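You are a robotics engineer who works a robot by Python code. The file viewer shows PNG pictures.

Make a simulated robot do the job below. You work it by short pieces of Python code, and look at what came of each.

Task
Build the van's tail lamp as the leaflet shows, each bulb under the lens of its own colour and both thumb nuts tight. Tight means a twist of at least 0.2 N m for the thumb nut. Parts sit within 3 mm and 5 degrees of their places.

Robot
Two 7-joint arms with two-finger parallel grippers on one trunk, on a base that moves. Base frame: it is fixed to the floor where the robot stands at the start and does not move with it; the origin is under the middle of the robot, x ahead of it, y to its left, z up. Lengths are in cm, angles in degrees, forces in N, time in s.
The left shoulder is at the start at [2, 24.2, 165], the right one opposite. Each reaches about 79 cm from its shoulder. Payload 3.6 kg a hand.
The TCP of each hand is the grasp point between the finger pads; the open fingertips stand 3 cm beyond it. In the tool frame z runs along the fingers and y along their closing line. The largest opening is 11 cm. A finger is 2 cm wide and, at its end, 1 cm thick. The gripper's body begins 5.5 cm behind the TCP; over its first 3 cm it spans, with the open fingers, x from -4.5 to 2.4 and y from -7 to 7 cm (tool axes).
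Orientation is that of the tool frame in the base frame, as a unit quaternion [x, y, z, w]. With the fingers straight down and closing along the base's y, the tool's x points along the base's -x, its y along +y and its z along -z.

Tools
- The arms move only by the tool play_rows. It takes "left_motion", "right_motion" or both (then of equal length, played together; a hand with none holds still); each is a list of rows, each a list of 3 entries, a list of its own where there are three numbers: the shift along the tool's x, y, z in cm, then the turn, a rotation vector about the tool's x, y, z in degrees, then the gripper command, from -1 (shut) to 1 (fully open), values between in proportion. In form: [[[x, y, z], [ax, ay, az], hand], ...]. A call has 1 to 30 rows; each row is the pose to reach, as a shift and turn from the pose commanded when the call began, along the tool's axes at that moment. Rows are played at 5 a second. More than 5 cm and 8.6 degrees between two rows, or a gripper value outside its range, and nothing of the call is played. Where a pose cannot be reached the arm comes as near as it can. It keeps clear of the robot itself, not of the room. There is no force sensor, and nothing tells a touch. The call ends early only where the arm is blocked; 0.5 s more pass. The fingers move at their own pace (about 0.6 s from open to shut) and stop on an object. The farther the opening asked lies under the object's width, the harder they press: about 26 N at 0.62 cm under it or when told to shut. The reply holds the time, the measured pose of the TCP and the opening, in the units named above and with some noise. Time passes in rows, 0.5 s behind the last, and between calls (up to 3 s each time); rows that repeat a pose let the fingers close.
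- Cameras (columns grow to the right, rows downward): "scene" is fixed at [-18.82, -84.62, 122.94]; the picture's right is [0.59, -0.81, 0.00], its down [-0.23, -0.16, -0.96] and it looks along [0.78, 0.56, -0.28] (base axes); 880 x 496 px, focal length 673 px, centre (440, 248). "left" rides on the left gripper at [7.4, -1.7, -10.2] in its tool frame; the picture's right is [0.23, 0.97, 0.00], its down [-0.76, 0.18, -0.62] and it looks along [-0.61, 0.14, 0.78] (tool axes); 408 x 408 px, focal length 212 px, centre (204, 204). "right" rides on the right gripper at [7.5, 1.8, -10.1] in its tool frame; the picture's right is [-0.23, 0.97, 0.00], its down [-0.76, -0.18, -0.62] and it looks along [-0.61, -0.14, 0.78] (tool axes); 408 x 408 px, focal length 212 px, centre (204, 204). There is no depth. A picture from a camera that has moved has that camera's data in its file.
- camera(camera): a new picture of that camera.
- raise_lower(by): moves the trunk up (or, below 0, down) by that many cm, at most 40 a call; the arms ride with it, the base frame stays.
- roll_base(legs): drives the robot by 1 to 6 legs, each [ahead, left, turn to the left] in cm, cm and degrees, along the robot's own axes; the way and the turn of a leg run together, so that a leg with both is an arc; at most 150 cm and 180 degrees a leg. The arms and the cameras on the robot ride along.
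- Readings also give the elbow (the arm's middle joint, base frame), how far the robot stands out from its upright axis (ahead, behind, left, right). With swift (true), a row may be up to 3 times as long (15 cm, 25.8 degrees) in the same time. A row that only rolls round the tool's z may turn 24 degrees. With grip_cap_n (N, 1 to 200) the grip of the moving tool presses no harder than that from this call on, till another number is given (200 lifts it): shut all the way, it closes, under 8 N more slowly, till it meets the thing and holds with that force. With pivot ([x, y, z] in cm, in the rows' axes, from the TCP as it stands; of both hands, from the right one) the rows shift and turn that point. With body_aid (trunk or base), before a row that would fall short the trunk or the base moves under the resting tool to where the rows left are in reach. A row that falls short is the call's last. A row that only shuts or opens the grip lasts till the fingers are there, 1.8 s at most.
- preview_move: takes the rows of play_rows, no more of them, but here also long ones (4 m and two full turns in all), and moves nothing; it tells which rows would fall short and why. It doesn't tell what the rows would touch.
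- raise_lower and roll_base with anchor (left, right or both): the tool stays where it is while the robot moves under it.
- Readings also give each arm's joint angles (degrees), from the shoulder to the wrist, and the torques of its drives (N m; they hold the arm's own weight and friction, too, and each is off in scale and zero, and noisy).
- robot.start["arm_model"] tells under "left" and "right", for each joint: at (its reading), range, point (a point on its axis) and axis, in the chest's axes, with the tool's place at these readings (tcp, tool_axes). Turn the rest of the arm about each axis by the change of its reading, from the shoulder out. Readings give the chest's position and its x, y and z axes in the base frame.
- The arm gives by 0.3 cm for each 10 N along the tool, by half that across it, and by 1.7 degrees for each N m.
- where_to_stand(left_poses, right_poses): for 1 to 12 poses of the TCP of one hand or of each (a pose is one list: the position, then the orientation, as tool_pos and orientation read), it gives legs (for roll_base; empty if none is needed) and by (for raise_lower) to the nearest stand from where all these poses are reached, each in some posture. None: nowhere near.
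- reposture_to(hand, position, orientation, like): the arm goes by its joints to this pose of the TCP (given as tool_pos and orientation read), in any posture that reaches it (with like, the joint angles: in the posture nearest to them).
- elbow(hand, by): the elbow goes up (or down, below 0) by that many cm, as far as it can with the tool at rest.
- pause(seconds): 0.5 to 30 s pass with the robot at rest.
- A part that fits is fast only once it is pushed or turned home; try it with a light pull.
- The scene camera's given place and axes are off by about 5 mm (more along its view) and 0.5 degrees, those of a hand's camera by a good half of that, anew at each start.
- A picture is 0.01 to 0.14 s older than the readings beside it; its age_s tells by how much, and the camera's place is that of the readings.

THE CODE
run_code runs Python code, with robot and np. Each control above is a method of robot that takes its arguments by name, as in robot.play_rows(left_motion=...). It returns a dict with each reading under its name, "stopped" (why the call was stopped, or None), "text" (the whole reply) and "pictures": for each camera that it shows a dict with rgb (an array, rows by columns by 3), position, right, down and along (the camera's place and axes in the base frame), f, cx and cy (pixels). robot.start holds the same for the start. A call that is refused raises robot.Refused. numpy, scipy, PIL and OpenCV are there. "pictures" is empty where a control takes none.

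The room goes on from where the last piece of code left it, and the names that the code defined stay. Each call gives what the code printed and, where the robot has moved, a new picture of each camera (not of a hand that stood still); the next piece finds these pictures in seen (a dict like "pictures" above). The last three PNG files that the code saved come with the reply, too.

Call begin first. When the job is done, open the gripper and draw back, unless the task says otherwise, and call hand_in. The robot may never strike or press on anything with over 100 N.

Request:
begin()

```text
The code runs in /workdir/runs/start0.
clock: 0.0
left_tool_pos: [34.66, 3.17, 118.13]
left_orientation: [0.0, 1.0, 0.0, -0.001]
left_gripper_width: 11.01
left_joint angles: [12.4, -5.2, -34.5, 86.2, 45.7, -123.3, 78.0]
left_joint torques: [8.08, -6.08, 0.78, 5.55, -0.01, -0.17, 0.01]
left_elbow: [10.96, 19.74, 135.55]
right_tool_pos: [19.38, -55.2, 117.68]
right_orientation: [0.0, 1.0, 0.001, -0.001]
right_gripper_width: 11.03
right_joint angles: [-25.8, 34.7, 28.7, 93.3, 73.3, -102.3, 10.6]
right_joint torques: [1.31, 10.32, 6.58, 5.15, -0.02, -0.08, 0.0]
right_elbow: [-6.65, -43.2, 141.34]
trunk travel left (down, up): [-76.3, 0.0]
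robot x, y, heading: [0.13, 0.43, -0.0]
stands out: [39.9, 27.0, 30.0, 62.2]
chest position: [0.02, 0.04, 164.91]
chest axes: [[1.0, 0.0, 0.0009], [0.0, 1.0, 0.0002], [-0.0009, -0.0002, 1.0]]
at 0 s; pictures: scene, right, left
```

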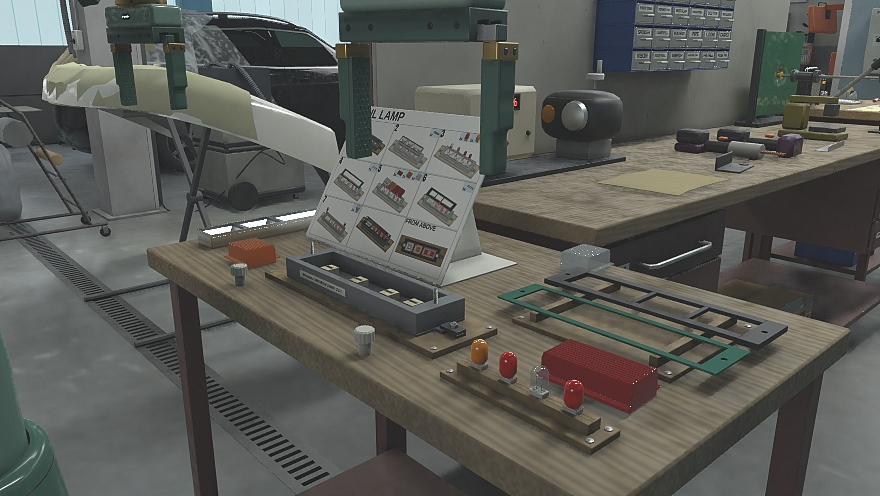

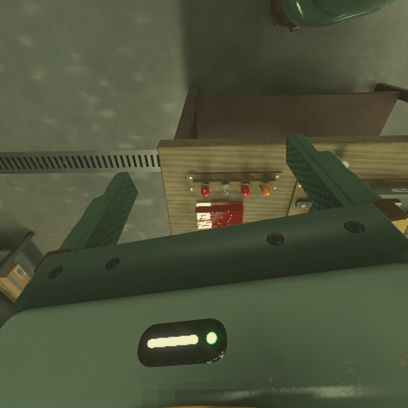

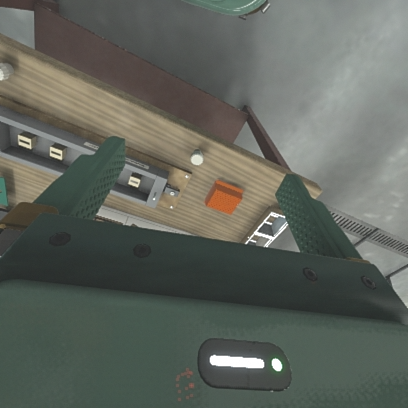

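```python
from PIL import Image
import cv2
print(robot.start.keys())
for k,v in robot.start.items():
    if k not in('pictures','text'): print(k,v)
for n,p in robot.start['pictures'].items():
    print(n,{k:v for k,v in p.items() if k!='rgb'})
im=robot.start['pictures']['scene']['rgb']
Image.fromarray(im[90:300,290:530]).resize((1440,1260),Image.LANCZOS).save('a.png')
Image.fromarray(im[200:480,420:860]).resize((1760,1120),Image.LANCZOS).save('b.png')
Image.fromarray(im[190:380,180:520]).resize((1700,950),Image.LANCZOS).save('c.png')
```

```text
dict_keys(['stopped', 'text', 'clock', 'left_tool_pos', 'left_orientation', 'left_gripper_width', 'left_joint angles', 'left_joint torques', 'left_elbow', 'right_tool_pos', 'right_orientation', 'right_gripper_width', 'right_joint angles', 'right_joint torques', 'right_elbow', 'trunk travel left (down, up)', 'robot x, y, heading', 'stands out', 'chest position', 'chest axes', 'pictures', 'arm_model'])
stopped None
clock 0.0
left_tool_pos [34.66, 3.17, 118.13]
left_orientation [0.0, 1.0, 0.0, -0.001]
left_gripper_width 11.01
left_joint angles [12.4, -5.2, -34.5, 86.2, 45.7, -123.3, 78.0]
left_joint torques [8.08, -6.08, 0.78, 5.55, -0.01, -0.17, 0.01]
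left_elbow [10.96, 19.74, 135.55]
right_tool_pos [19.38, -55.2, 117.68]
right_orientation [0.0, 1.0, 0.001, -0.001]
right_gripper_width 11.03
right_joint angles [-25.8, 34.7, 28.7, 93.3, 73.3, -102.3, 10.6]
right_joint torques [1.31, 10.32, 6.58, 5.15, -0.02, -0.08, 0.0]
right_elbow [-6.65, -43.2, 141.34]
trunk travel left (down, up) [-76.3, 0.0]
robot x, y, heading [0.13, 0.43, -0.0]
stands out [39.9, 27.0, 30.0, 62.2]
chest position [0.02, 0.04, 164.91]
chest axes [[1.0, 0.0, 0.0009], [0.0, 1.0, 0.0002], [-0.0009, -0.0002, 1.0]]
arm_model {'left': {'at': [12.36, -5.15, -34.49, 86.18, 45.71, -123.31, 78.03], 'range': [[-66.0, 170.0], [-23.0, 147.0], [-147.0, 147.0], [2.0, 144.0], [-164.0, 164.0], [-164.0, 164.0], [-172.0, 172.0]], 'point': [[1.97, 17.4, 0.02], [1.97, 24.21, 0.02], [3.97, 23.36, -9.09], [10.94, 19.76, -29.67], [18.84, 14.36, -31.06], [34.64, 3.23, -27.91], [34.64, 3.23, -33.41]], 'axis': [[0.0, -1.0, 0.0002], [0.9768, 0.0, 0.2142], [-0.2133, 0.09, 0.9728], [-0.5689, -0.8209, -0.0488], [-0.8067, 0.5686, -0.161], [-0.8466, -0.1796, 0.5009], [0.0009, 0.0002, 1.0]], 'slides': [False, False, False, False, False, False, False], 'tcp': [34.62, 3.22, -46.91], 'tool_axes': [[-1.0, -0.0001, 0.0009], [-0.0001, 1.0, -0.0002], [-0.0009, -0.0002, -1.0]]}, 'right': {'at': [-25.78, 34.74, 28.71, 93.32, 73.29, -102.34, 10.62], 'range': [[-66.0, 170.0], [-23.0, 147.0], [-147.0, 147.0], [2.0, 144.0], [-164.0, 164.0], [-164.0, 164.0], [-172.0, 172.0]], 'point': [[1.97, -17.33, 0.03], [1.97, -24.14, 0.03], [-1.37, -29.47, -6.89], [-6.53, -43.07, -23.45], [1.14, -48.12, -26.47], [19.31, -55.2, -28.26], [19.3, -55.19, -33.76]], 'axis': [[0.0, -1.0, 0.0002], [-0.9005, 0.0001, 0.4348], [-0.3573, -0.57, -0.7399], [-0.2153, -0.7206, 0.6591], [0.928, -0.3611, -0.0917], [0.1584, -0.8509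, -0.5009], [-0.0017, 0.0005, -1.0]], 'slides': [False, False, False, False, False, False, False], 'tcp': [19.28, -55.19, -47.26], 'tool_axes': [[-1.0, 0.0004, 0.0017], [0.0004, 1.0, 0.0005], [-0.0017, 0.0005, -1.0]]}}
scene {'position': array([-18.82, -84.62, 122.94]), 'right': array([ 0.5854, -0.8108,  0.    ]), 'down': array([-0.2251, -0.1625, -0.9607]), 'along': array([ 0.7789,  0.5624, -0.2777]), 'f': 672.9, 'cx': 440.0, 'cy': 248.0, 'age_s': 0.079}
right {'position': array([ 11.74, -53.45, 127.73]), 'right': array([2.280e-01, 9.737e-01, 8.000e-04]), 'down': array([ 0.7614, -0.1788,  0.6232]), 'along': array([ 0.607 , -0.1415, -0.7821]), 'f': 211.8, 'cx': 204.0, 'cy': 204.0, 'age_s': 0.02}
left {'position': array([ 27.32,   1.3 , 128.13]), 'right': array([-0.2276,  0.9737,  0.0013]), 'down': array([0.7616, 0.1772, 0.6234]), 'along': array([ 0.6067,  0.1429, -0.7819]), 'f': 211.8, 'cx': 204.0, 'cy': 204.0, 'age_s': 0.044}
at 0 s; pictures: a.png, b.png, c.png
```

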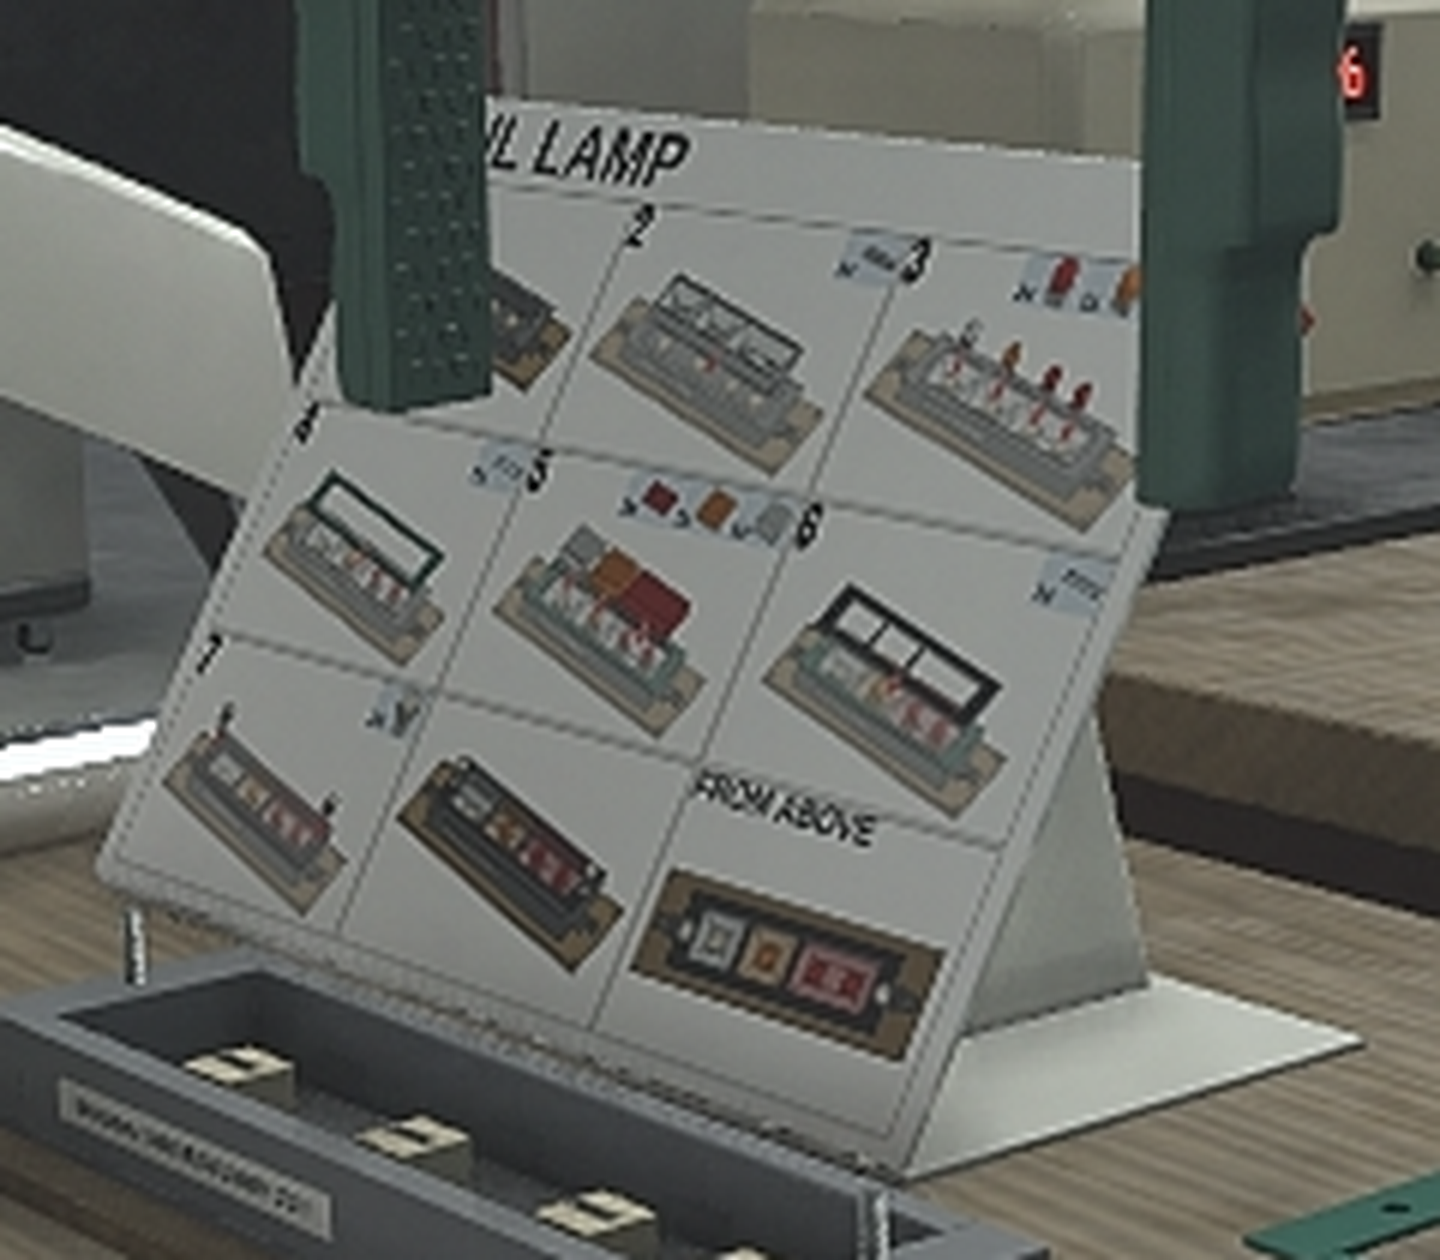

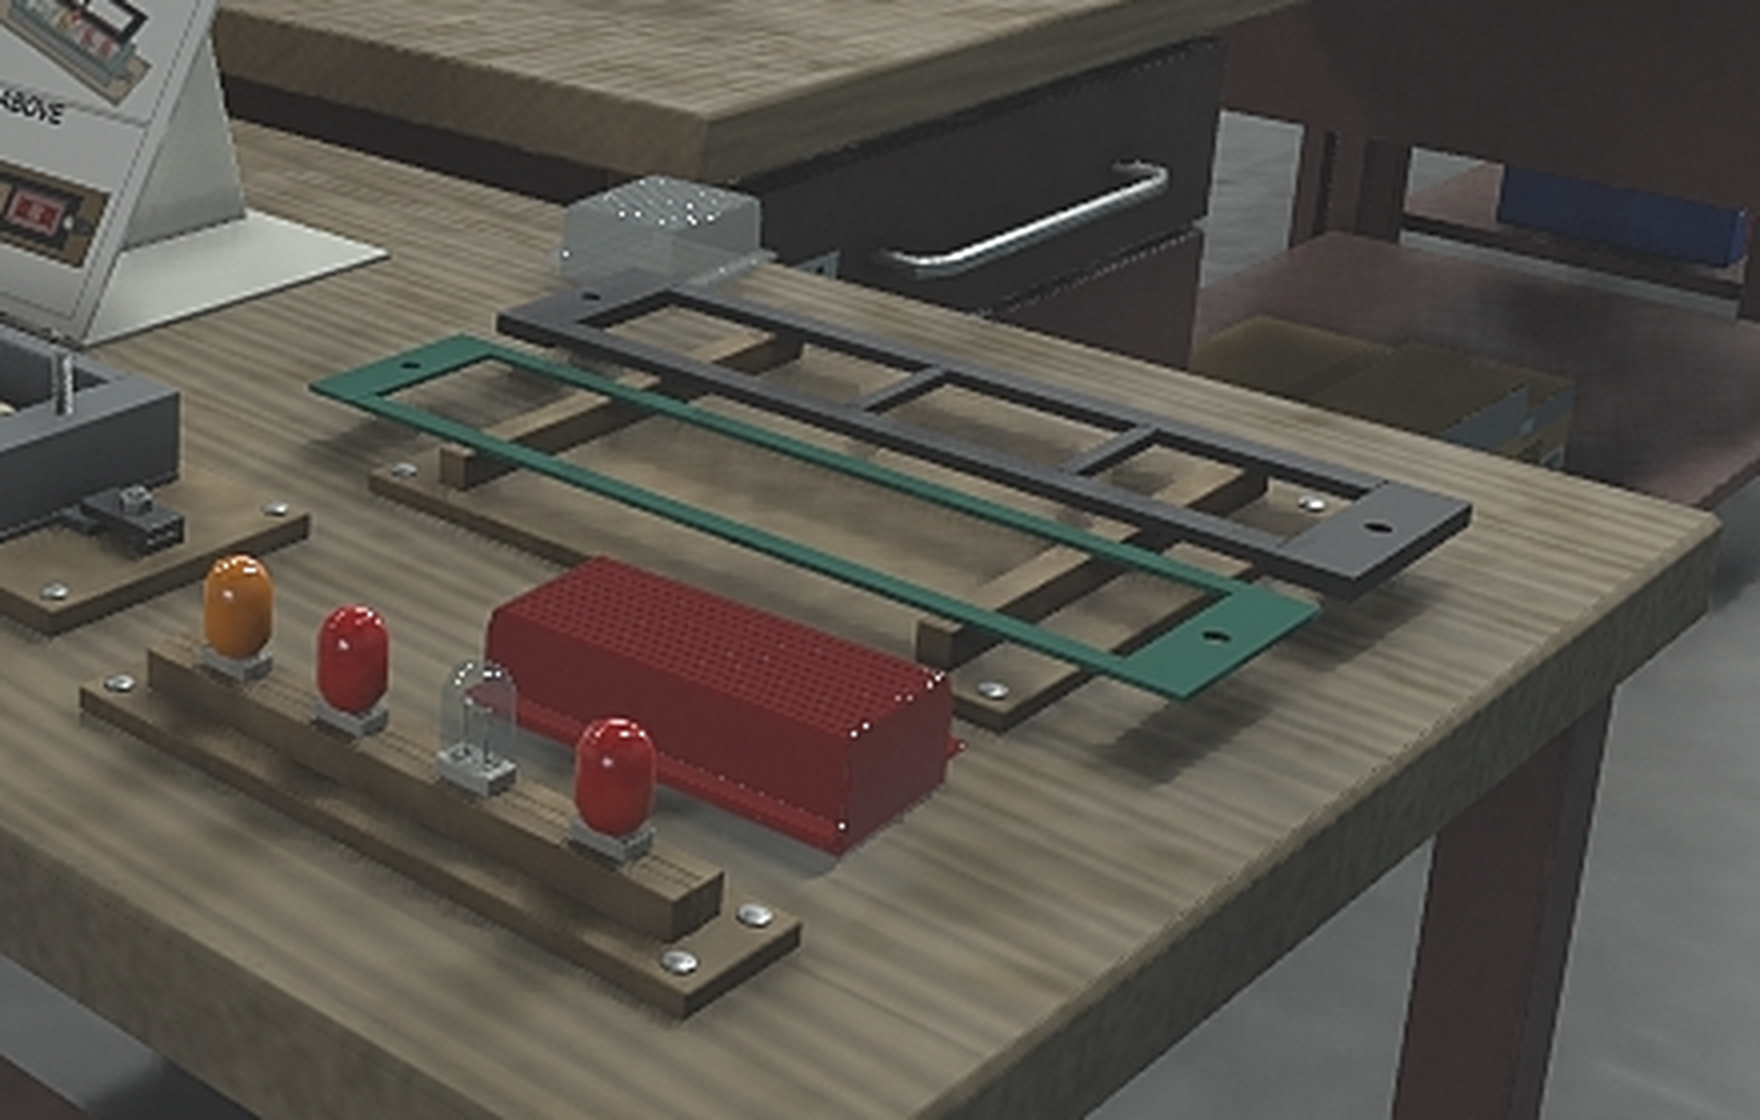

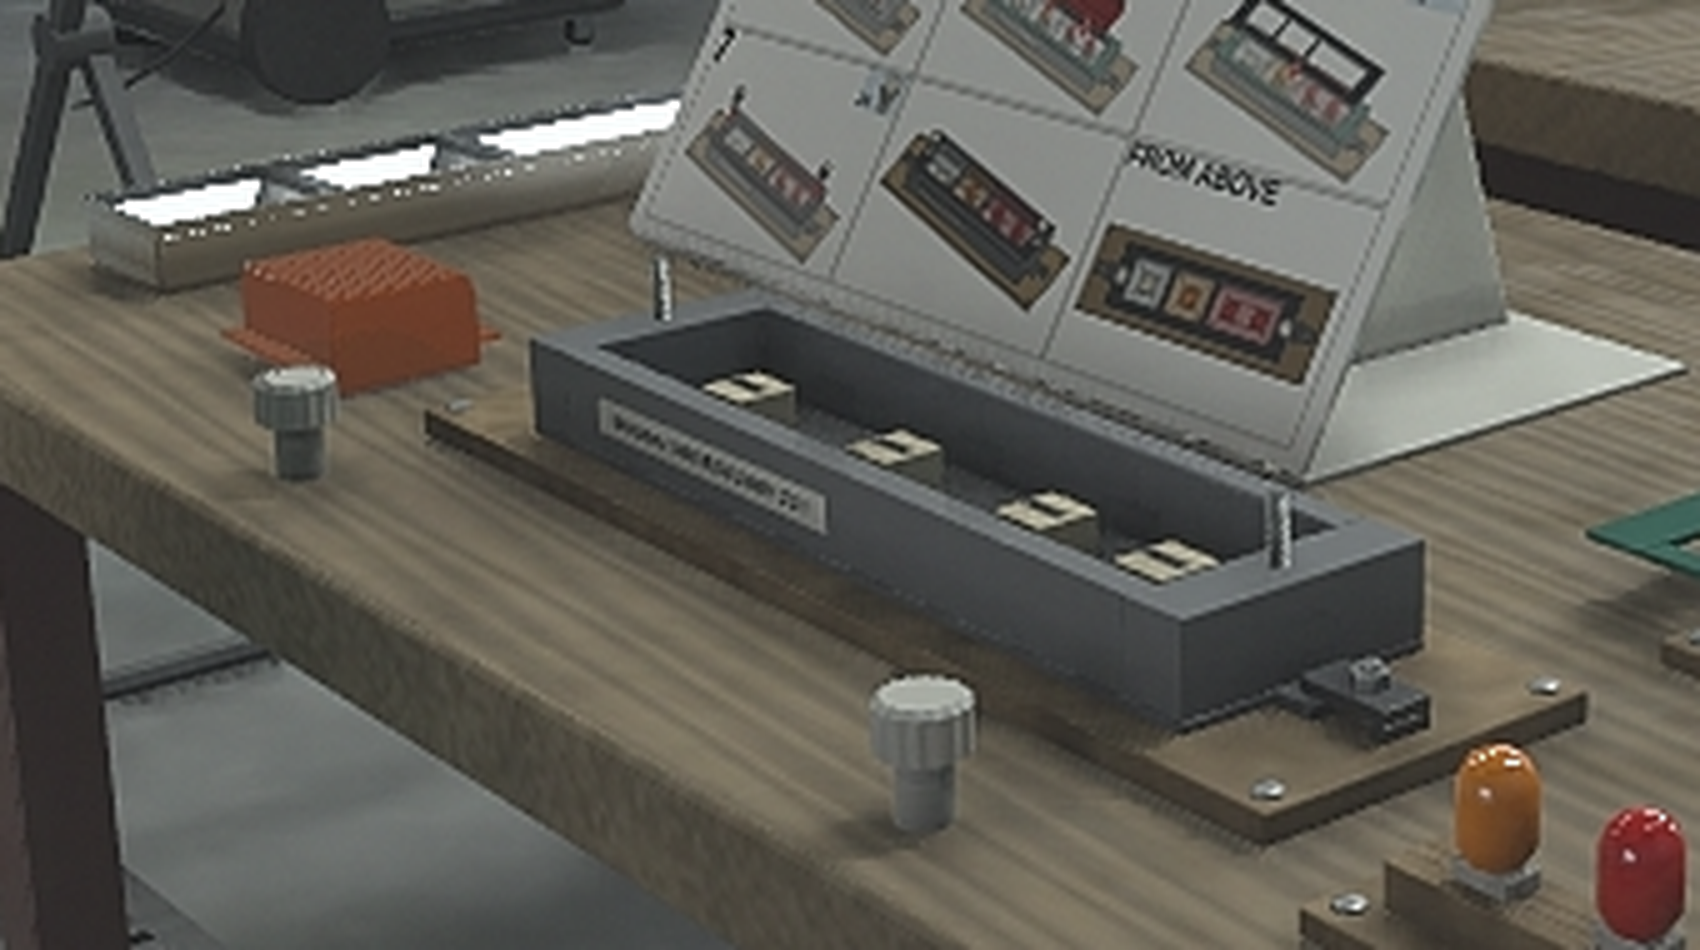

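```python
from scipy.spatial.transform import Rotation as Ro
np.set_printoptions(precision=2,suppress=True,linewidth=150)
def ray(p,u,v):
    d=np.array(p['along'])+np.array(p['right'])*(u-p['cx'])/p['f']+np.array(p['down'])*(v-p['cy'])/p['f']
    return np.array(p['position'],float),d/np.linalg.norm(d)
def onz(p,u,v,z):
    o,d=ray(p,u,v); return o+d*(z-o[2])/d[2]
def proj(p,X):
    X=np.array(X,float)-p['position']
    z=X@p['along']
    return np.stack([p['cx']+p['f']*(X@p['right'])/z,p['cy']+p['f']*(X@p['down'])/z],-1)
def tri(*obs):
    A=np.zeros((3,3));b=np.zeros(3)
    for p,u,v in obs:
        o,d=ray(p,u,v);M=np.eye(3)-np.outer(d,d);A+=M;b+=M@o
    X=np.linalg.solve(A,b)
    return X,[proj(p,X)-[u,v] for p,u,v in obs]
S0=robot.start['pictures']
sc=S0['scene']
print(tri((sc,573,393),(S0['right'],205,190)))
print(tri((sc,479,351),(S0['right'],265,190)))
print(tri((sc,238.5,267),(S0['left'],197,158)))
print(tri((sc,364.5,330),(S0['left'],4,70)))
print(tri((sc,148,250),(S0['left'],322,190)))
Image.fromarray(S0['left']['rgb']).resize((1224,1224),Image.LANCZOS).save('a.png')
Image.fromarray(S0['right']['rgb']).resize((1224,1224),Image.LANCZOS).save('b.png')
```

```text
(array([ 37.73, -59.58,  90.09]), [array([-4.92,  2.64]), array([-1.32,  2.19])])
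(array([ 40.37, -46.87,  90.35]), [array([-3.42,  1.36]), array([-1.15,  1.61])])
(array([46.89,  4.18, 89.05]), [array([-2.61,  1.33]), array([-1.43,  1.77])])
(array([ 39.64, -29.54,  88.36]), [array([-6.05,  4.8 ]), array([-3.84,  4.62])])
(array([49.66, 35.57, 86.07]), [array([-2.27,  0.43]), array([-1.52,  1.08])])
at 0 s; pictures: a.png, b.png
```

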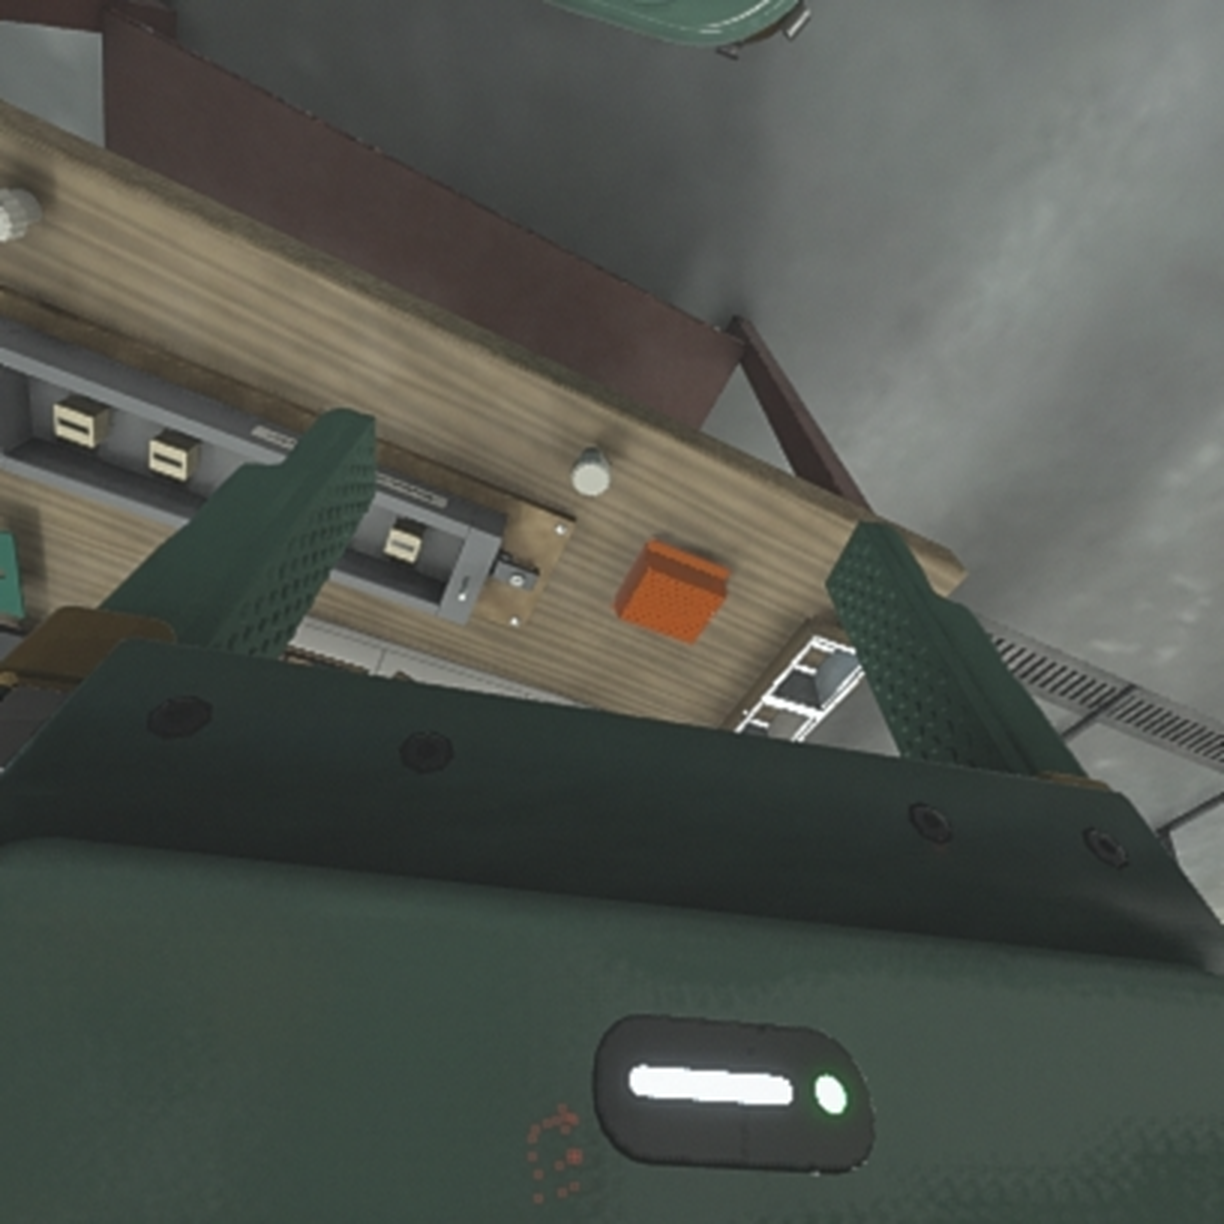

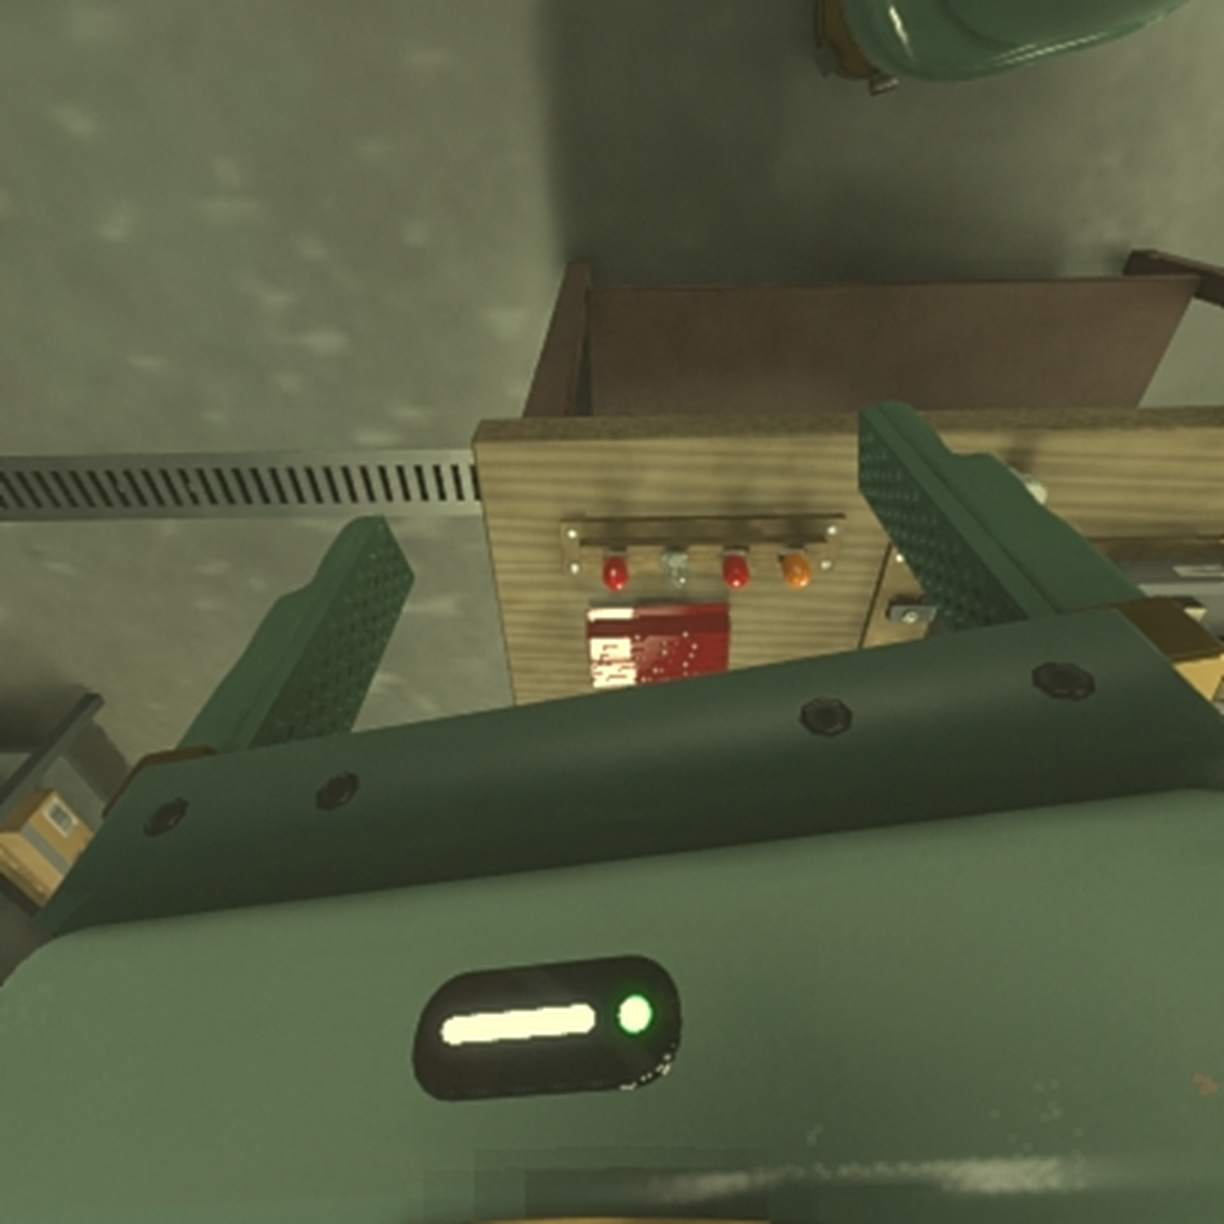

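```python
def B(u,v): return (420+u/4,200+v/4)
def C(u,v): return (180+u/5,190+v/5)
def A(u,v): return (290+u/6,90+v/6)
pts={'tab FL':((148,250),85.5),'tab BR':((849,328),85.5),'tab r2':((655,496),85.5),'tab f2':((500,487),85.5),
'hous1':(C(530,338),90.5),'hous2':(C(1183,620),90.5),'hous3':(C(1425,541),90.5),'hous4':(C(765,290),90.5),
'stud L':(C(662,318),90.5),'stud R':(C(1282,565),90.5),
'nutL':(C(300,472),85.5),'nutR':(C(922,822),85.5),
'amber lens':(C(365,355),85.5),'refl1':(C(160,290),85.5),'refl2':(C(90,268),85.5),'refl3':(C(630,195),85.5),
'leaf1':(C(635,232),85.5),'leaf2':(C(1305,480),85.5),'leaf3':(C(1687,368),85.5),
'gask h1':(B(410,366),88.5),'gask h2':(B(1216,636),88.5),'bez h1':(B(590,296),89),'bez h2':(B(1378,527),89),
'clear':(B(660,265),85.5),'red1':(B(840,852),85.5),'red2':(B(945,785),85.5)}
for k,(uv,z) in pts.items(): print(k,onz(sc,*uv,z))
```

```text
tab FL [51.13 37.32 85.5 ]
tab BR [ 87.02 -79.82  85.5 ]
tab r2 [ 33.51 -70.19  85.5 ]
tab f2 [ 26.62 -58.46  85.5 ]
hous1 [52.62 -1.61 90.5 ]
hous2 [ 45.42 -34.5   90.5 ]
hous3 [ 53.96 -36.32  90.5 ]
hous4 [61.29 -3.86 90.5 ]
stud L [56.8  -3.46 90.5 ]
stud R [ 50.15 -34.22  90.5 ]
nutL [48.5   5.62 85.5 ]
nutR [ 40.23 -29.91  85.5 ]
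amber lens [58.51 14.53 85.5 ]
refl1 [59.45 28.24 85.5 ]
refl2 [59.78 33.33 85.5 ]
refl3 [81.09 24.22 85.5 ]
leaf1 [76.82 19.39 85.5 ]
leaf2 [ 67.69 -22.36  85.5 ]
leaf3 [ 86.15 -26.54  85.5 ]
gask h1 [ 65.92 -38.76  88.5 ]
gask h2 [ 59.26 -69.35  88.5 ]
bez h1 [ 76.17 -41.23  89.  ]
bez h2 [ 69.45 -71.7   89.  ]
clear [ 91.98 -37.38  85.5 ]
red1 [ 46.03 -63.2   85.5 ]
red2 [ 51.37 -64.27  85.5 ]
at 0 s; pictures: none, as the robot has not moved
```

```python
import time
R0=np.diag([-1.,1,-1])
def Rz(a): return Ro.from_euler('z',a,degrees=True).as_matrix()
def Ry(a): return Ro.from_euler('y',a,degrees=True).as_matrix()
def Rx(a): return Ro.from_euler('x',a,degrees=True).as_matrix()
TH=-12.5
def ori(yaw,tilt=0,roll=0): return Rz(yaw)@Ry(tilt)@Rx(roll)@R0
def pose7(p,R): return [float(x) for x in p]+[float(x) for x in Ro.from_matrix(R).as_quat()]
def T(u,v,z): return Rz(TH)@np.array([u,v,z],float)
def Ti(X): return np.array(X)@Rz(TH)
for k,(uv,z) in pts.items(): print(k,Ti(onz(sc,*uv,z)))
print(robot.where_to_stand(right_poses=[pose7(T(56,-23,95),ori(TH)),pose7(T(56,9,95),ori(TH)),pose7(T(56,-7,90),ori(TH+90)),pose7(T(49,-45,90),ori(TH))])['text'])
print(robot.where_to_stand(left_poses=[pose7(T(56,-23,95),ori(TH)),pose7(T(56,9,95),ori(TH)),pose7(T(56,-7,90),ori(TH-90)),pose7(T(66,42,88),ori(TH))])['text'])
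print(robot.where_to_stand(right_poses=[pose7(T(97,-17,88),ori(TH)),pose7(T(83,-40,90),ori(TH+90))])['text'])
print(Ti(onz(S0['right'],310,26,20)),Ti(onz(S0['left'],235,15,20)))
```

```text
tab FL [41.84 47.5  85.5 ]
tab BR [102.24 -59.09  85.5 ]
tab r2 [ 47.91 -61.28  85.5 ]
tab f2 [ 38.64 -51.32  85.5 ]
hous1 [51.72  9.81 90.5 ]
hous2 [ 51.81 -23.85  90.5 ]
hous3 [ 60.55 -23.78  90.5 ]
hous4 [60.68  9.5  90.5 ]
stud L [56.21  8.92 90.5 ]
stud R [ 56.37 -22.55  90.5 ]
nutL [46.13 15.98 85.5 ]
nutR [ 45.75 -20.49  85.5 ]
amber lens [53.97 26.85 85.5 ]
refl1 [51.93 40.44 85.5 ]
refl2 [51.15 45.48 85.5 ]
refl3 [73.93 41.2  85.5 ]
leaf1 [70.8  35.56 85.5 ]
leaf2 [70.93 -7.18 85.5 ]
leaf3 [89.85 -7.26 85.5 ]
gask h1 [ 72.75 -23.57  88.5 ]
gask h2 [ 72.86 -54.88  88.5 ]
bez h1 [ 83.29 -23.76  89.  ]
bez h2 [ 83.32 -54.97  89.  ]
clear [ 97.89 -16.58  85.5 ]
red1 [ 58.62 -51.74  85.5 ]
red2 [ 64.06 -51.62  85.5 ]
legs: [[7.5, 7.5, 0.0]]
by: -40.0
legs: [[15.0, -15.0, 0.0], [0.0, 0.0, -15.0]]
by: -50.0
legs: [[15.0, -15.0, 0.0], [0.0, 0.0, 30.0]]
by: -60.0
[20.71 -8.22 20.  ] [15.78 15.37 20.  ]
at 0 s; pictures: scene
```

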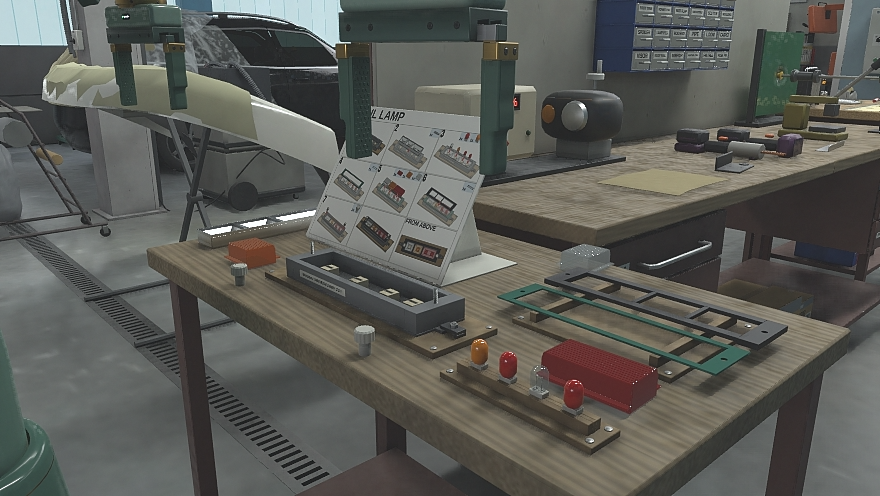

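```python
r=robot.roll_base(legs=[[0,0,-12.5],[8,-7,0]])
print(r['text'])
r=robot.raise_lower(by=-25,anchor='both')
print(r['text'])
```

```text
clock: 2.6
left_tool_pos: [41.03, -13.17, 118.07]
left_orientation: [0.109, 0.994, 0.0, -0.001]
left_gripper_width: 11.01
left_joint angles: [12.4, -5.2, -34.5, 86.0, 45.7, -123.2, 78.0]
left_joint torques: [8.41, -6.04, 0.64, 5.55, 0.0, -0.27, 0.0]
left_elbow: [21.13, 8.24, 134.98]
right_tool_pos: [13.15, -66.92, 117.56]
right_orientation: [0.11, 0.994, 0.0, -0.001]
right_gripper_width: 11.03
right_joint angles: [-25.8, 34.7, 28.7, 93.3, 73.3, -102.3, 10.6]
right_joint torques: [1.56, 9.97, 6.42, 4.97, -0.04, -0.02, -0.06]
right_elbow: [-9.31, -49.46, 141.48]
trunk travel left (down, up): [-76.3, 0.0]
robot x, y, heading: [6.42, -8.55, -12.6]
stands out: [40.0, 31.4, 29.8, 62.4]
chest position: [6.33, -8.79, 164.9]
chest axes: [[0.9761, -0.2172, 0.0], [0.2172, 0.9761, 0.0012], [-0.0002, -0.0012, 1.0]]
clock: 3.2
left_tool_pos: [40.79, -12.98, 118.12]
left_orientation: [0.109, 0.994, 0.0, 0.0]
left_gripper_width: 11.01
left_joint angles: [12.4, -5.2, -34.5, 86.0, 45.7, -123.2, 78.0]
left_joint torques: [8.0, -5.93, 0.51, 5.42, -0.05, -0.19, -0.03]
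left_elbow: [21.13, 8.24, 134.98]
left hand out of reach, approached as far as the arm can: row 1
right_tool_pos: [13.12, -66.67, 117.66]
right_orientation: [0.11, 0.994, 0.0, -0.001]
right_gripper_width: 11.03
right_joint angles: [-25.8, 34.7, 28.7, 93.3, 73.3, -102.3, 10.6]
right_joint torques: [1.44, 10.08, 6.49, 5.45, -0.03, -0.07, -0.04]
right_elbow: [-9.31, -49.46, 141.48]
trunk travel left (down, up): [-76.1, 0.2]
robot x, y, heading: [6.4, -8.53, -12.6]
stands out: [39.9, 31.4, 29.9, 62.3]
chest position: [6.24, -8.73, 164.86]
chest axes: [[0.9761, -0.2172, 0.0005], [0.2172, 0.9761, 0.0006], [-0.0006, -0.0005, 1.0]]
at 3 s; pictures: scene, right, left
```

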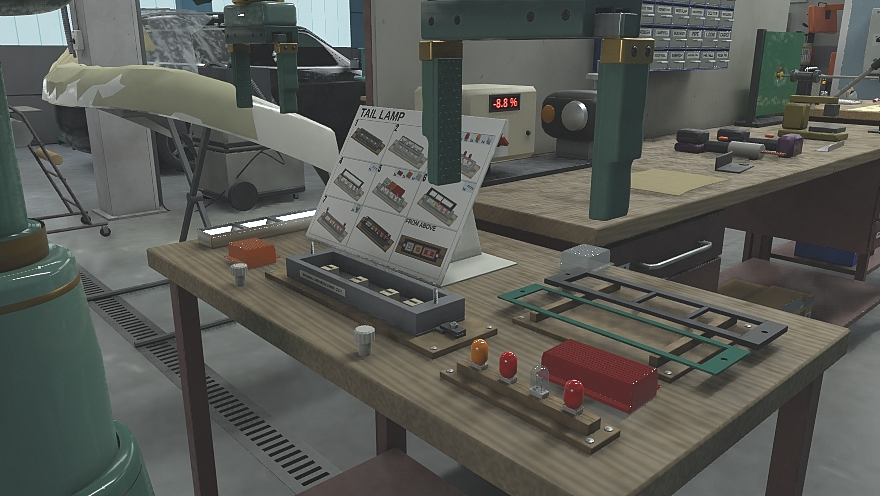

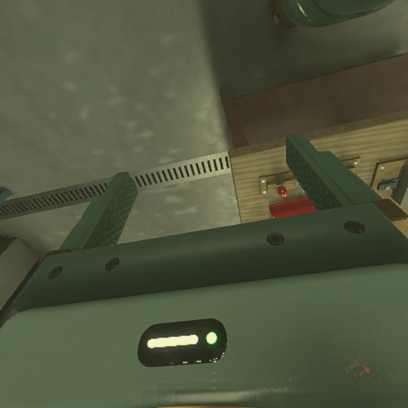

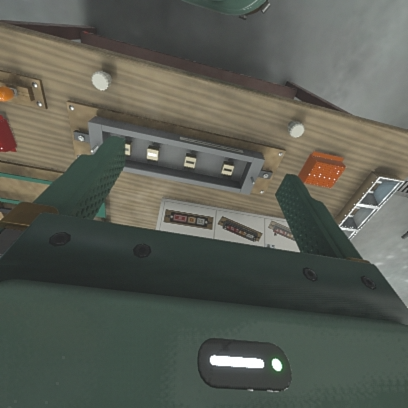

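```python
LAST={}
def meas(r,h): return np.array(r[h+'_tool_pos'],float),Ro.from_quat(r[h+'_orientation']).as_matrix()
cmd={};grip={'left':1.0,'right':1.0}
def upd(r):
    for k,v in r.items():
        if k not in('pictures',): LAST[k]=v
    return r
def sync(r=None,hands=('left','right')):
    r=r or LAST
    for h in hands: cmd[h]=meas(r,h)
def G(w): return float(np.clip(w/11*2-1,-1,1))
def rows_for(h,poses):
    p0,Rr=cmd[h];rows=[]
    for p,R,g in poses:
        rows.append([[float(x) for x in Rr.T@(np.array(p)-p0)],[float(x) for x in Ro.from_matrix(Rr.T@R).as_rotvec(degrees=True)],float(g)])
    return rows
def interp(p0,Ra,p1,Rb,g,v=3.,w=7.):
    rv=Ro.from_matrix(Ra.T@Rb).as_rotvec(degrees=True)
    n=max(1,int(np.ceil(max(np.linalg.norm(p1-p0)/v,np.linalg.norm(rv)/w)-1e-6)))
    return [(p0+(p1-p0)*k/n,Ra@Ro.from_rotvec(rv*k/n,degrees=True).as_matrix(),g) for k in range(1,n+1)]
def extra(r):
    return [l for l in r['text'].split('\n') if not any(l.startswith(s) for s in('clock','left_','right_','trunk travel','robot x','stands out','chest '))]
def report(h,r=None):
    r=r or LAST
    p,R=meas(r,h);pc,Rc=cmd[h]
    print(h,'T',Ti(p),'err',Ti(p-pc),'rot',Ti(Ro.from_matrix(R@Rc.T).as_rotvec(degrees=True)),'w',r[h+'_gripper_width'],'q',r[h+'_joint angles'])
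class Short(Exception): pass
def play(h,poses,quiet=False,**kw):
    for i in range(0,len(poses),30):
        ch=poses[i:i+30]
        r=upd(robot.play_rows(**{h+'_motion':rows_for(h,ch)},**kw))
        cmd[h]=(np.array(ch[-1][0],float),ch[-1][1]);grip[h]=ch[-1][2]
        ex=extra(r)
        if r['stopped'] or any(('reach' in l or 'block' in l or 'short' in l) for l in ex):
            print('!!',r['stopped'],ex);report(h);sync(r,[h]);raise Short()
        elif ex: print(ex)
    if not quiet: report(h)
    return r
def move(h,p=None,R=None,g=None,v=3.,w=7.,hold=0,**kw):
    p0,Ra=cmd[h]
    p=p0 if p is None else np.array(p,float);R=Ra if R is None else R;g=grip[h] if g is None else g
    ps=interp(p0,Ra,p,R,g,v,w);ps+=[ps[-1]]*hold
    return play(h,ps,**kw)
def prev(h,*targets):
    ps=[(np.array(p,float),R,grip[h]) for p,R in targets]
    print(robot.preview_move(**{h+'_motion':rows_for(h,ps)})['text'])
r=upd(robot.raise_lower(by=-12));print(r['text']);sync(r)
prev('left',(T(50,10,112),ori(TH)))
prev('right',(T(45,-40,112),ori(TH)))
```

```text
clock: 5.2
left_tool_pos: [40.82, -13.02, 106.09]
left_orientation: [0.109, 0.994, 0.0, 0.0]
left_gripper_width: 11.01
left_joint angles: [12.3, -5.2, -34.3, 86.8, 45.8, -124.0, 78.3]
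left_joint torques: [8.55, -6.51, 0.43, 5.38, -0.06, -0.09, -0.03]
left_elbow: [21.23, 8.32, 123.28]
right_tool_pos: [13.11, -66.79, 105.72]
right_orientation: [0.11, 0.994, 0.0, -0.001]
right_gripper_width: 11.03
right_joint angles: [-37.5, 55.3, 14.8, 93.8, 81.0, -78.9, 16.8]
right_joint torques: [2.01, 9.61, 7.65, 2.8, -0.06, -0.01, -0.08]
right_elbow: [-10.89, -56.32, 137.41]
trunk travel left (down, up): [-64.1, 12.2]
robot x, y, heading: [6.4, -8.53, -12.6]
stands out: [39.9, 31.4, 30.0, 62.3]
chest position: [6.28, -8.53, 152.72]
chest axes: [[0.9761, -0.2172, -0.0036], [0.2172, 0.9761, 0.0001], [0.0035, -0.0009, 1.0]]
every row is in reach
every row is in reach
at 5 s; pictures: scene, right, left
```

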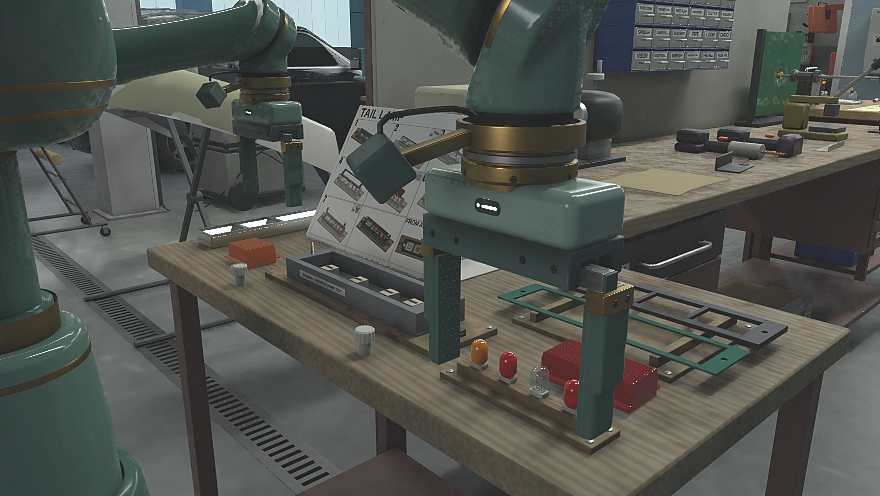

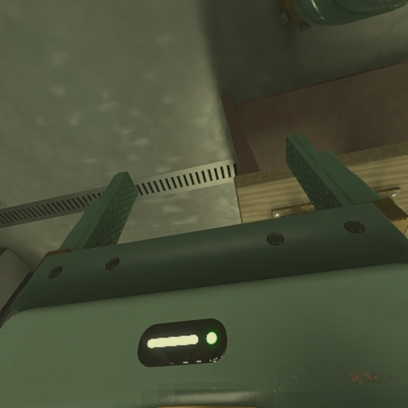

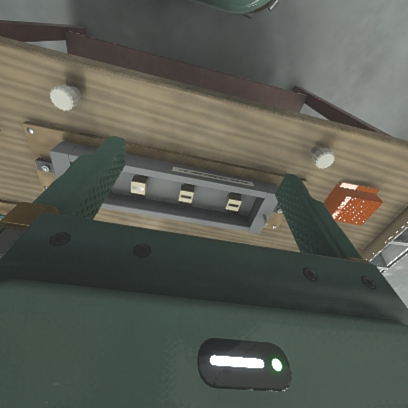

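```python
PICS=[]
def snap(c,tag=''):
    r=robot.camera(camera=c);p=r['pictures'][c]
    p=dict(p);p['cam']=c;p['tag']=tag
    if c!='scene':
        if c+'_tool_pos' in r: upd(r)
        p['tool']=meas(LAST,c);p['w']=LAST[c+'_gripper_width'];p['q']=LAST[c+'_joint angles']
    PICS.append(p);p['i']=len(PICS)-1
    return p
def show(p,name='a.png',box=None,s=3,flip=False):
    im=p['rgb'] if isinstance(p,dict) else p
    if box: im=im[box[1]:box[3],box[0]:box[2]]
    I=Image.fromarray(im).resize((int(im.shape[1]*s),int(im.shape[0]*s)),Image.BICUBIC)
    if flip: I=I.rotate(180)
    I.save(name)
move('right',T(42,-45,108),ori(TH))
move('left',T(50,12,110),ori(TH,-20))
move('left',T(62,14,110),ori(TH,-45))
r=robot.camera(camera='left');print(r.keys(),r['text'])
p=snap('left','leaflet');show(p,'a.png',(0,0,408,270),4,True)
```

```text
["right joints allow a turn about the tool's z of: [160.0, -230.0]"]
right T [ 41.92 -44.86 108.03] err [-0.08  0.14  0.03] rot [-0.01  0.11 -0.13] w 11.03 q [4.0, 45.0, -18.5, 99.5, 77.4, -106.2, 53.5]
["left joints allow a turn about the tool's z of: [270.0, -80.0]"]
left T [ 49.97  11.96 109.9 ] err [-0.03 -0.04 -0.1 ] rot [ 0.04  0.07 -0.32] w 11.01 q [11.0, 18.2, -27.2, 103.0, 44.4, -104.2, 62.2]
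["left joints allow a turn about the tool's z of: [310.0, -90.0]"]
left T [ 61.88  14.   109.91] err [-0.12  0.   -0.09] rot [0.19 0.09 0.03] w 11.01 q [19.6, 19.6, -31.8, 84.1, 18.7, -61.4, 52.0]
dict_keys(['stopped', 'text', 'taken', 'pictures']) taken
at 11 s; pictures: scene, right, left, a.png
```

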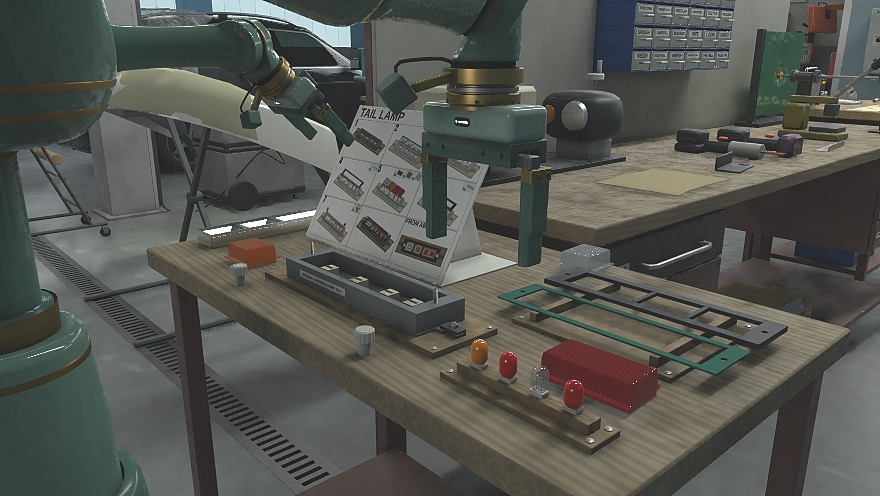

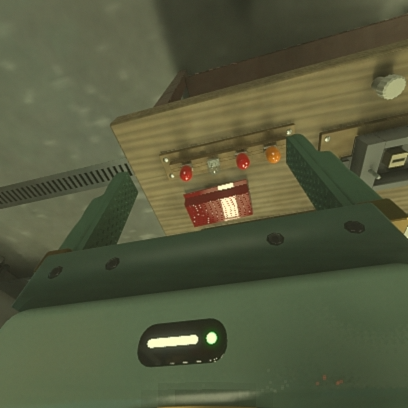

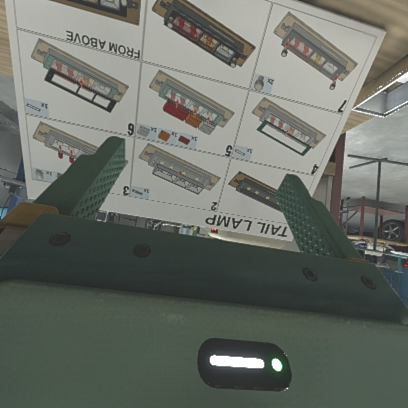

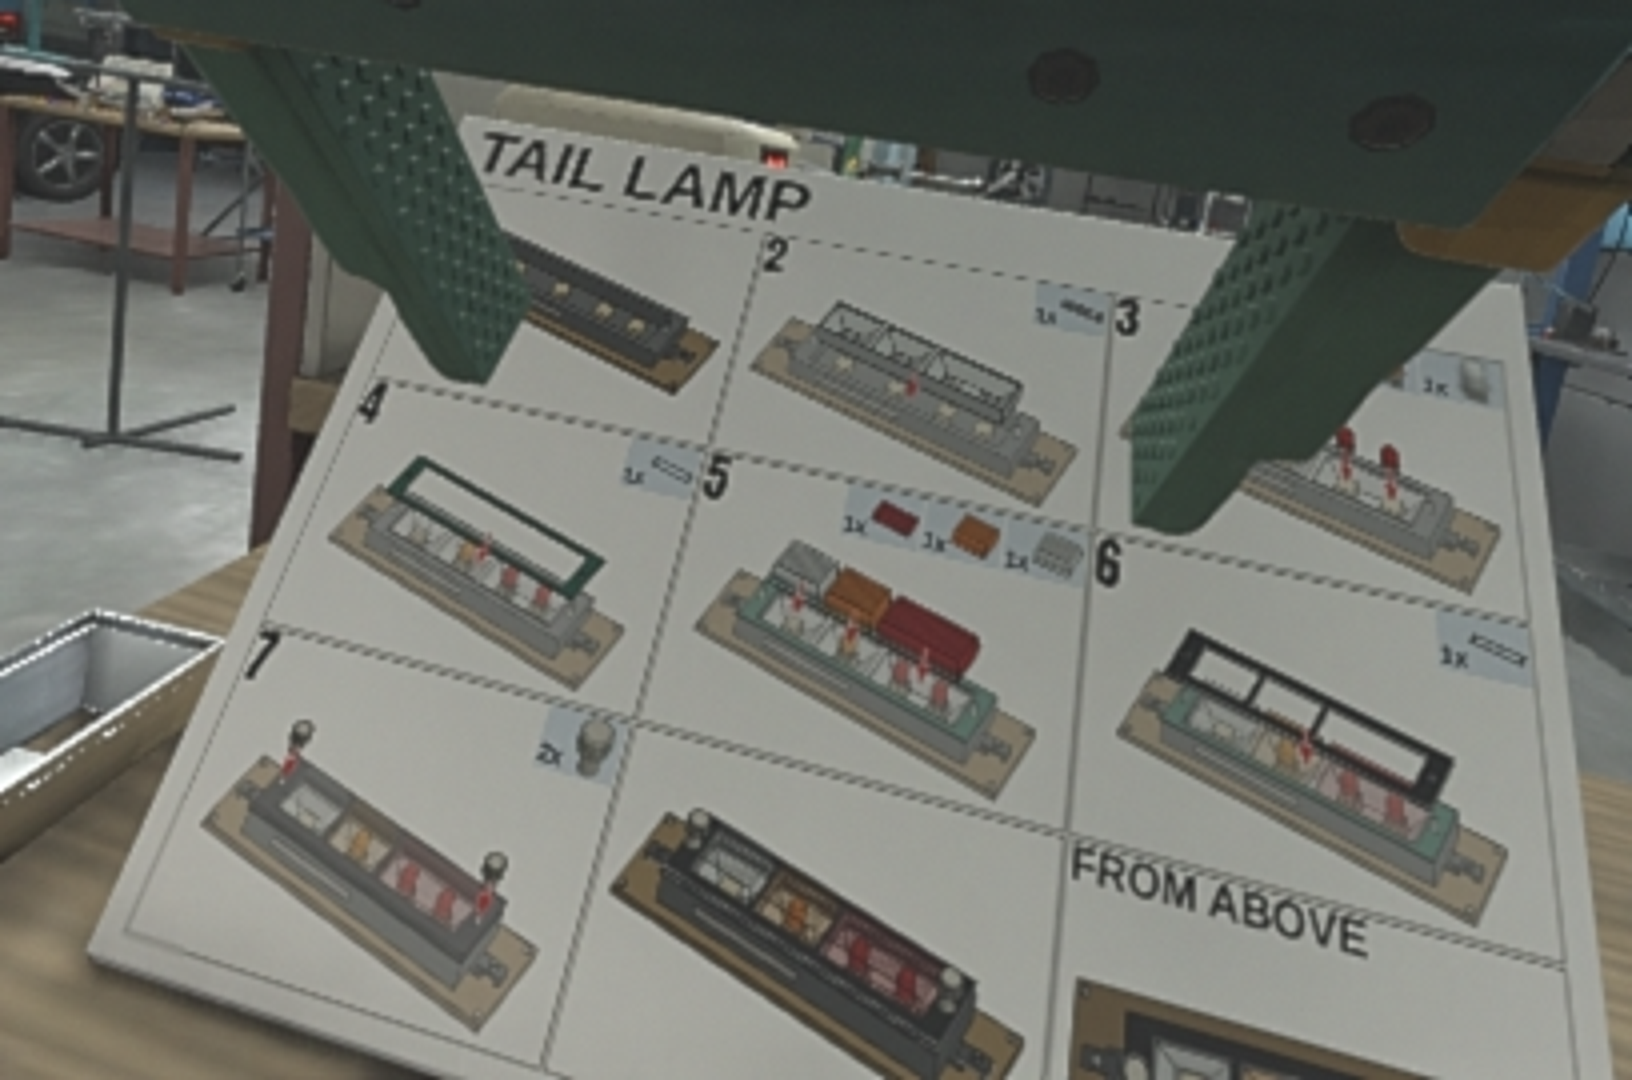

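```python
def extra(r):
    return [l for l in r['text'].split('\n') if not any(l.startswith(s) for s in('clock','left_','right_','trunk travel','robot x','stands out','chest ')) and 'joints allow a turn' not in l]
move('left',T(69,13,112),ori(TH,-42),hold=2)
p=snap('left','leaflet');show(p,'a.png',(0,0,408,270),4,True)
move('left',T(69,2,111),ori(TH-10,-42),hold=2)
p=snap('left','leaflet');show(p,'b.png',(0,0,408,270),4,True)
move('left',T(65,3,100),ori(TH-10,-30),hold=2)
p=snap('left','leaflet');show(p,'c.png',(0,0,408,270),4,True)
```

```text
left T [ 68.91  13.14 112.  ] err [-0.09  0.14  0.  ] rot [ 0.28 -0.05 -0.06] w 11.01 q [34.1, 14.2, -34.0, 66.4, 25.1, -61.0, 46.8]
left T [ 69.04   1.7  110.95] err [ 0.04 -0.3  -0.05] rot [ 0.02  0.32 -0.09] w 11.01 q [37.9, 3.7, -39.2, 57.3, 22.7, -56.4, 42.1]
left T [65.02  2.98 99.94] err [ 0.02 -0.02 -0.06] rot [ 0.04 -0.14  0.06] w 11.01 q [40.8, -2.9, -41.2, 29.3, 25.8, -43.0, 32.2]
at 15 s; pictures: scene, left, a.png, b.png, c.png
```

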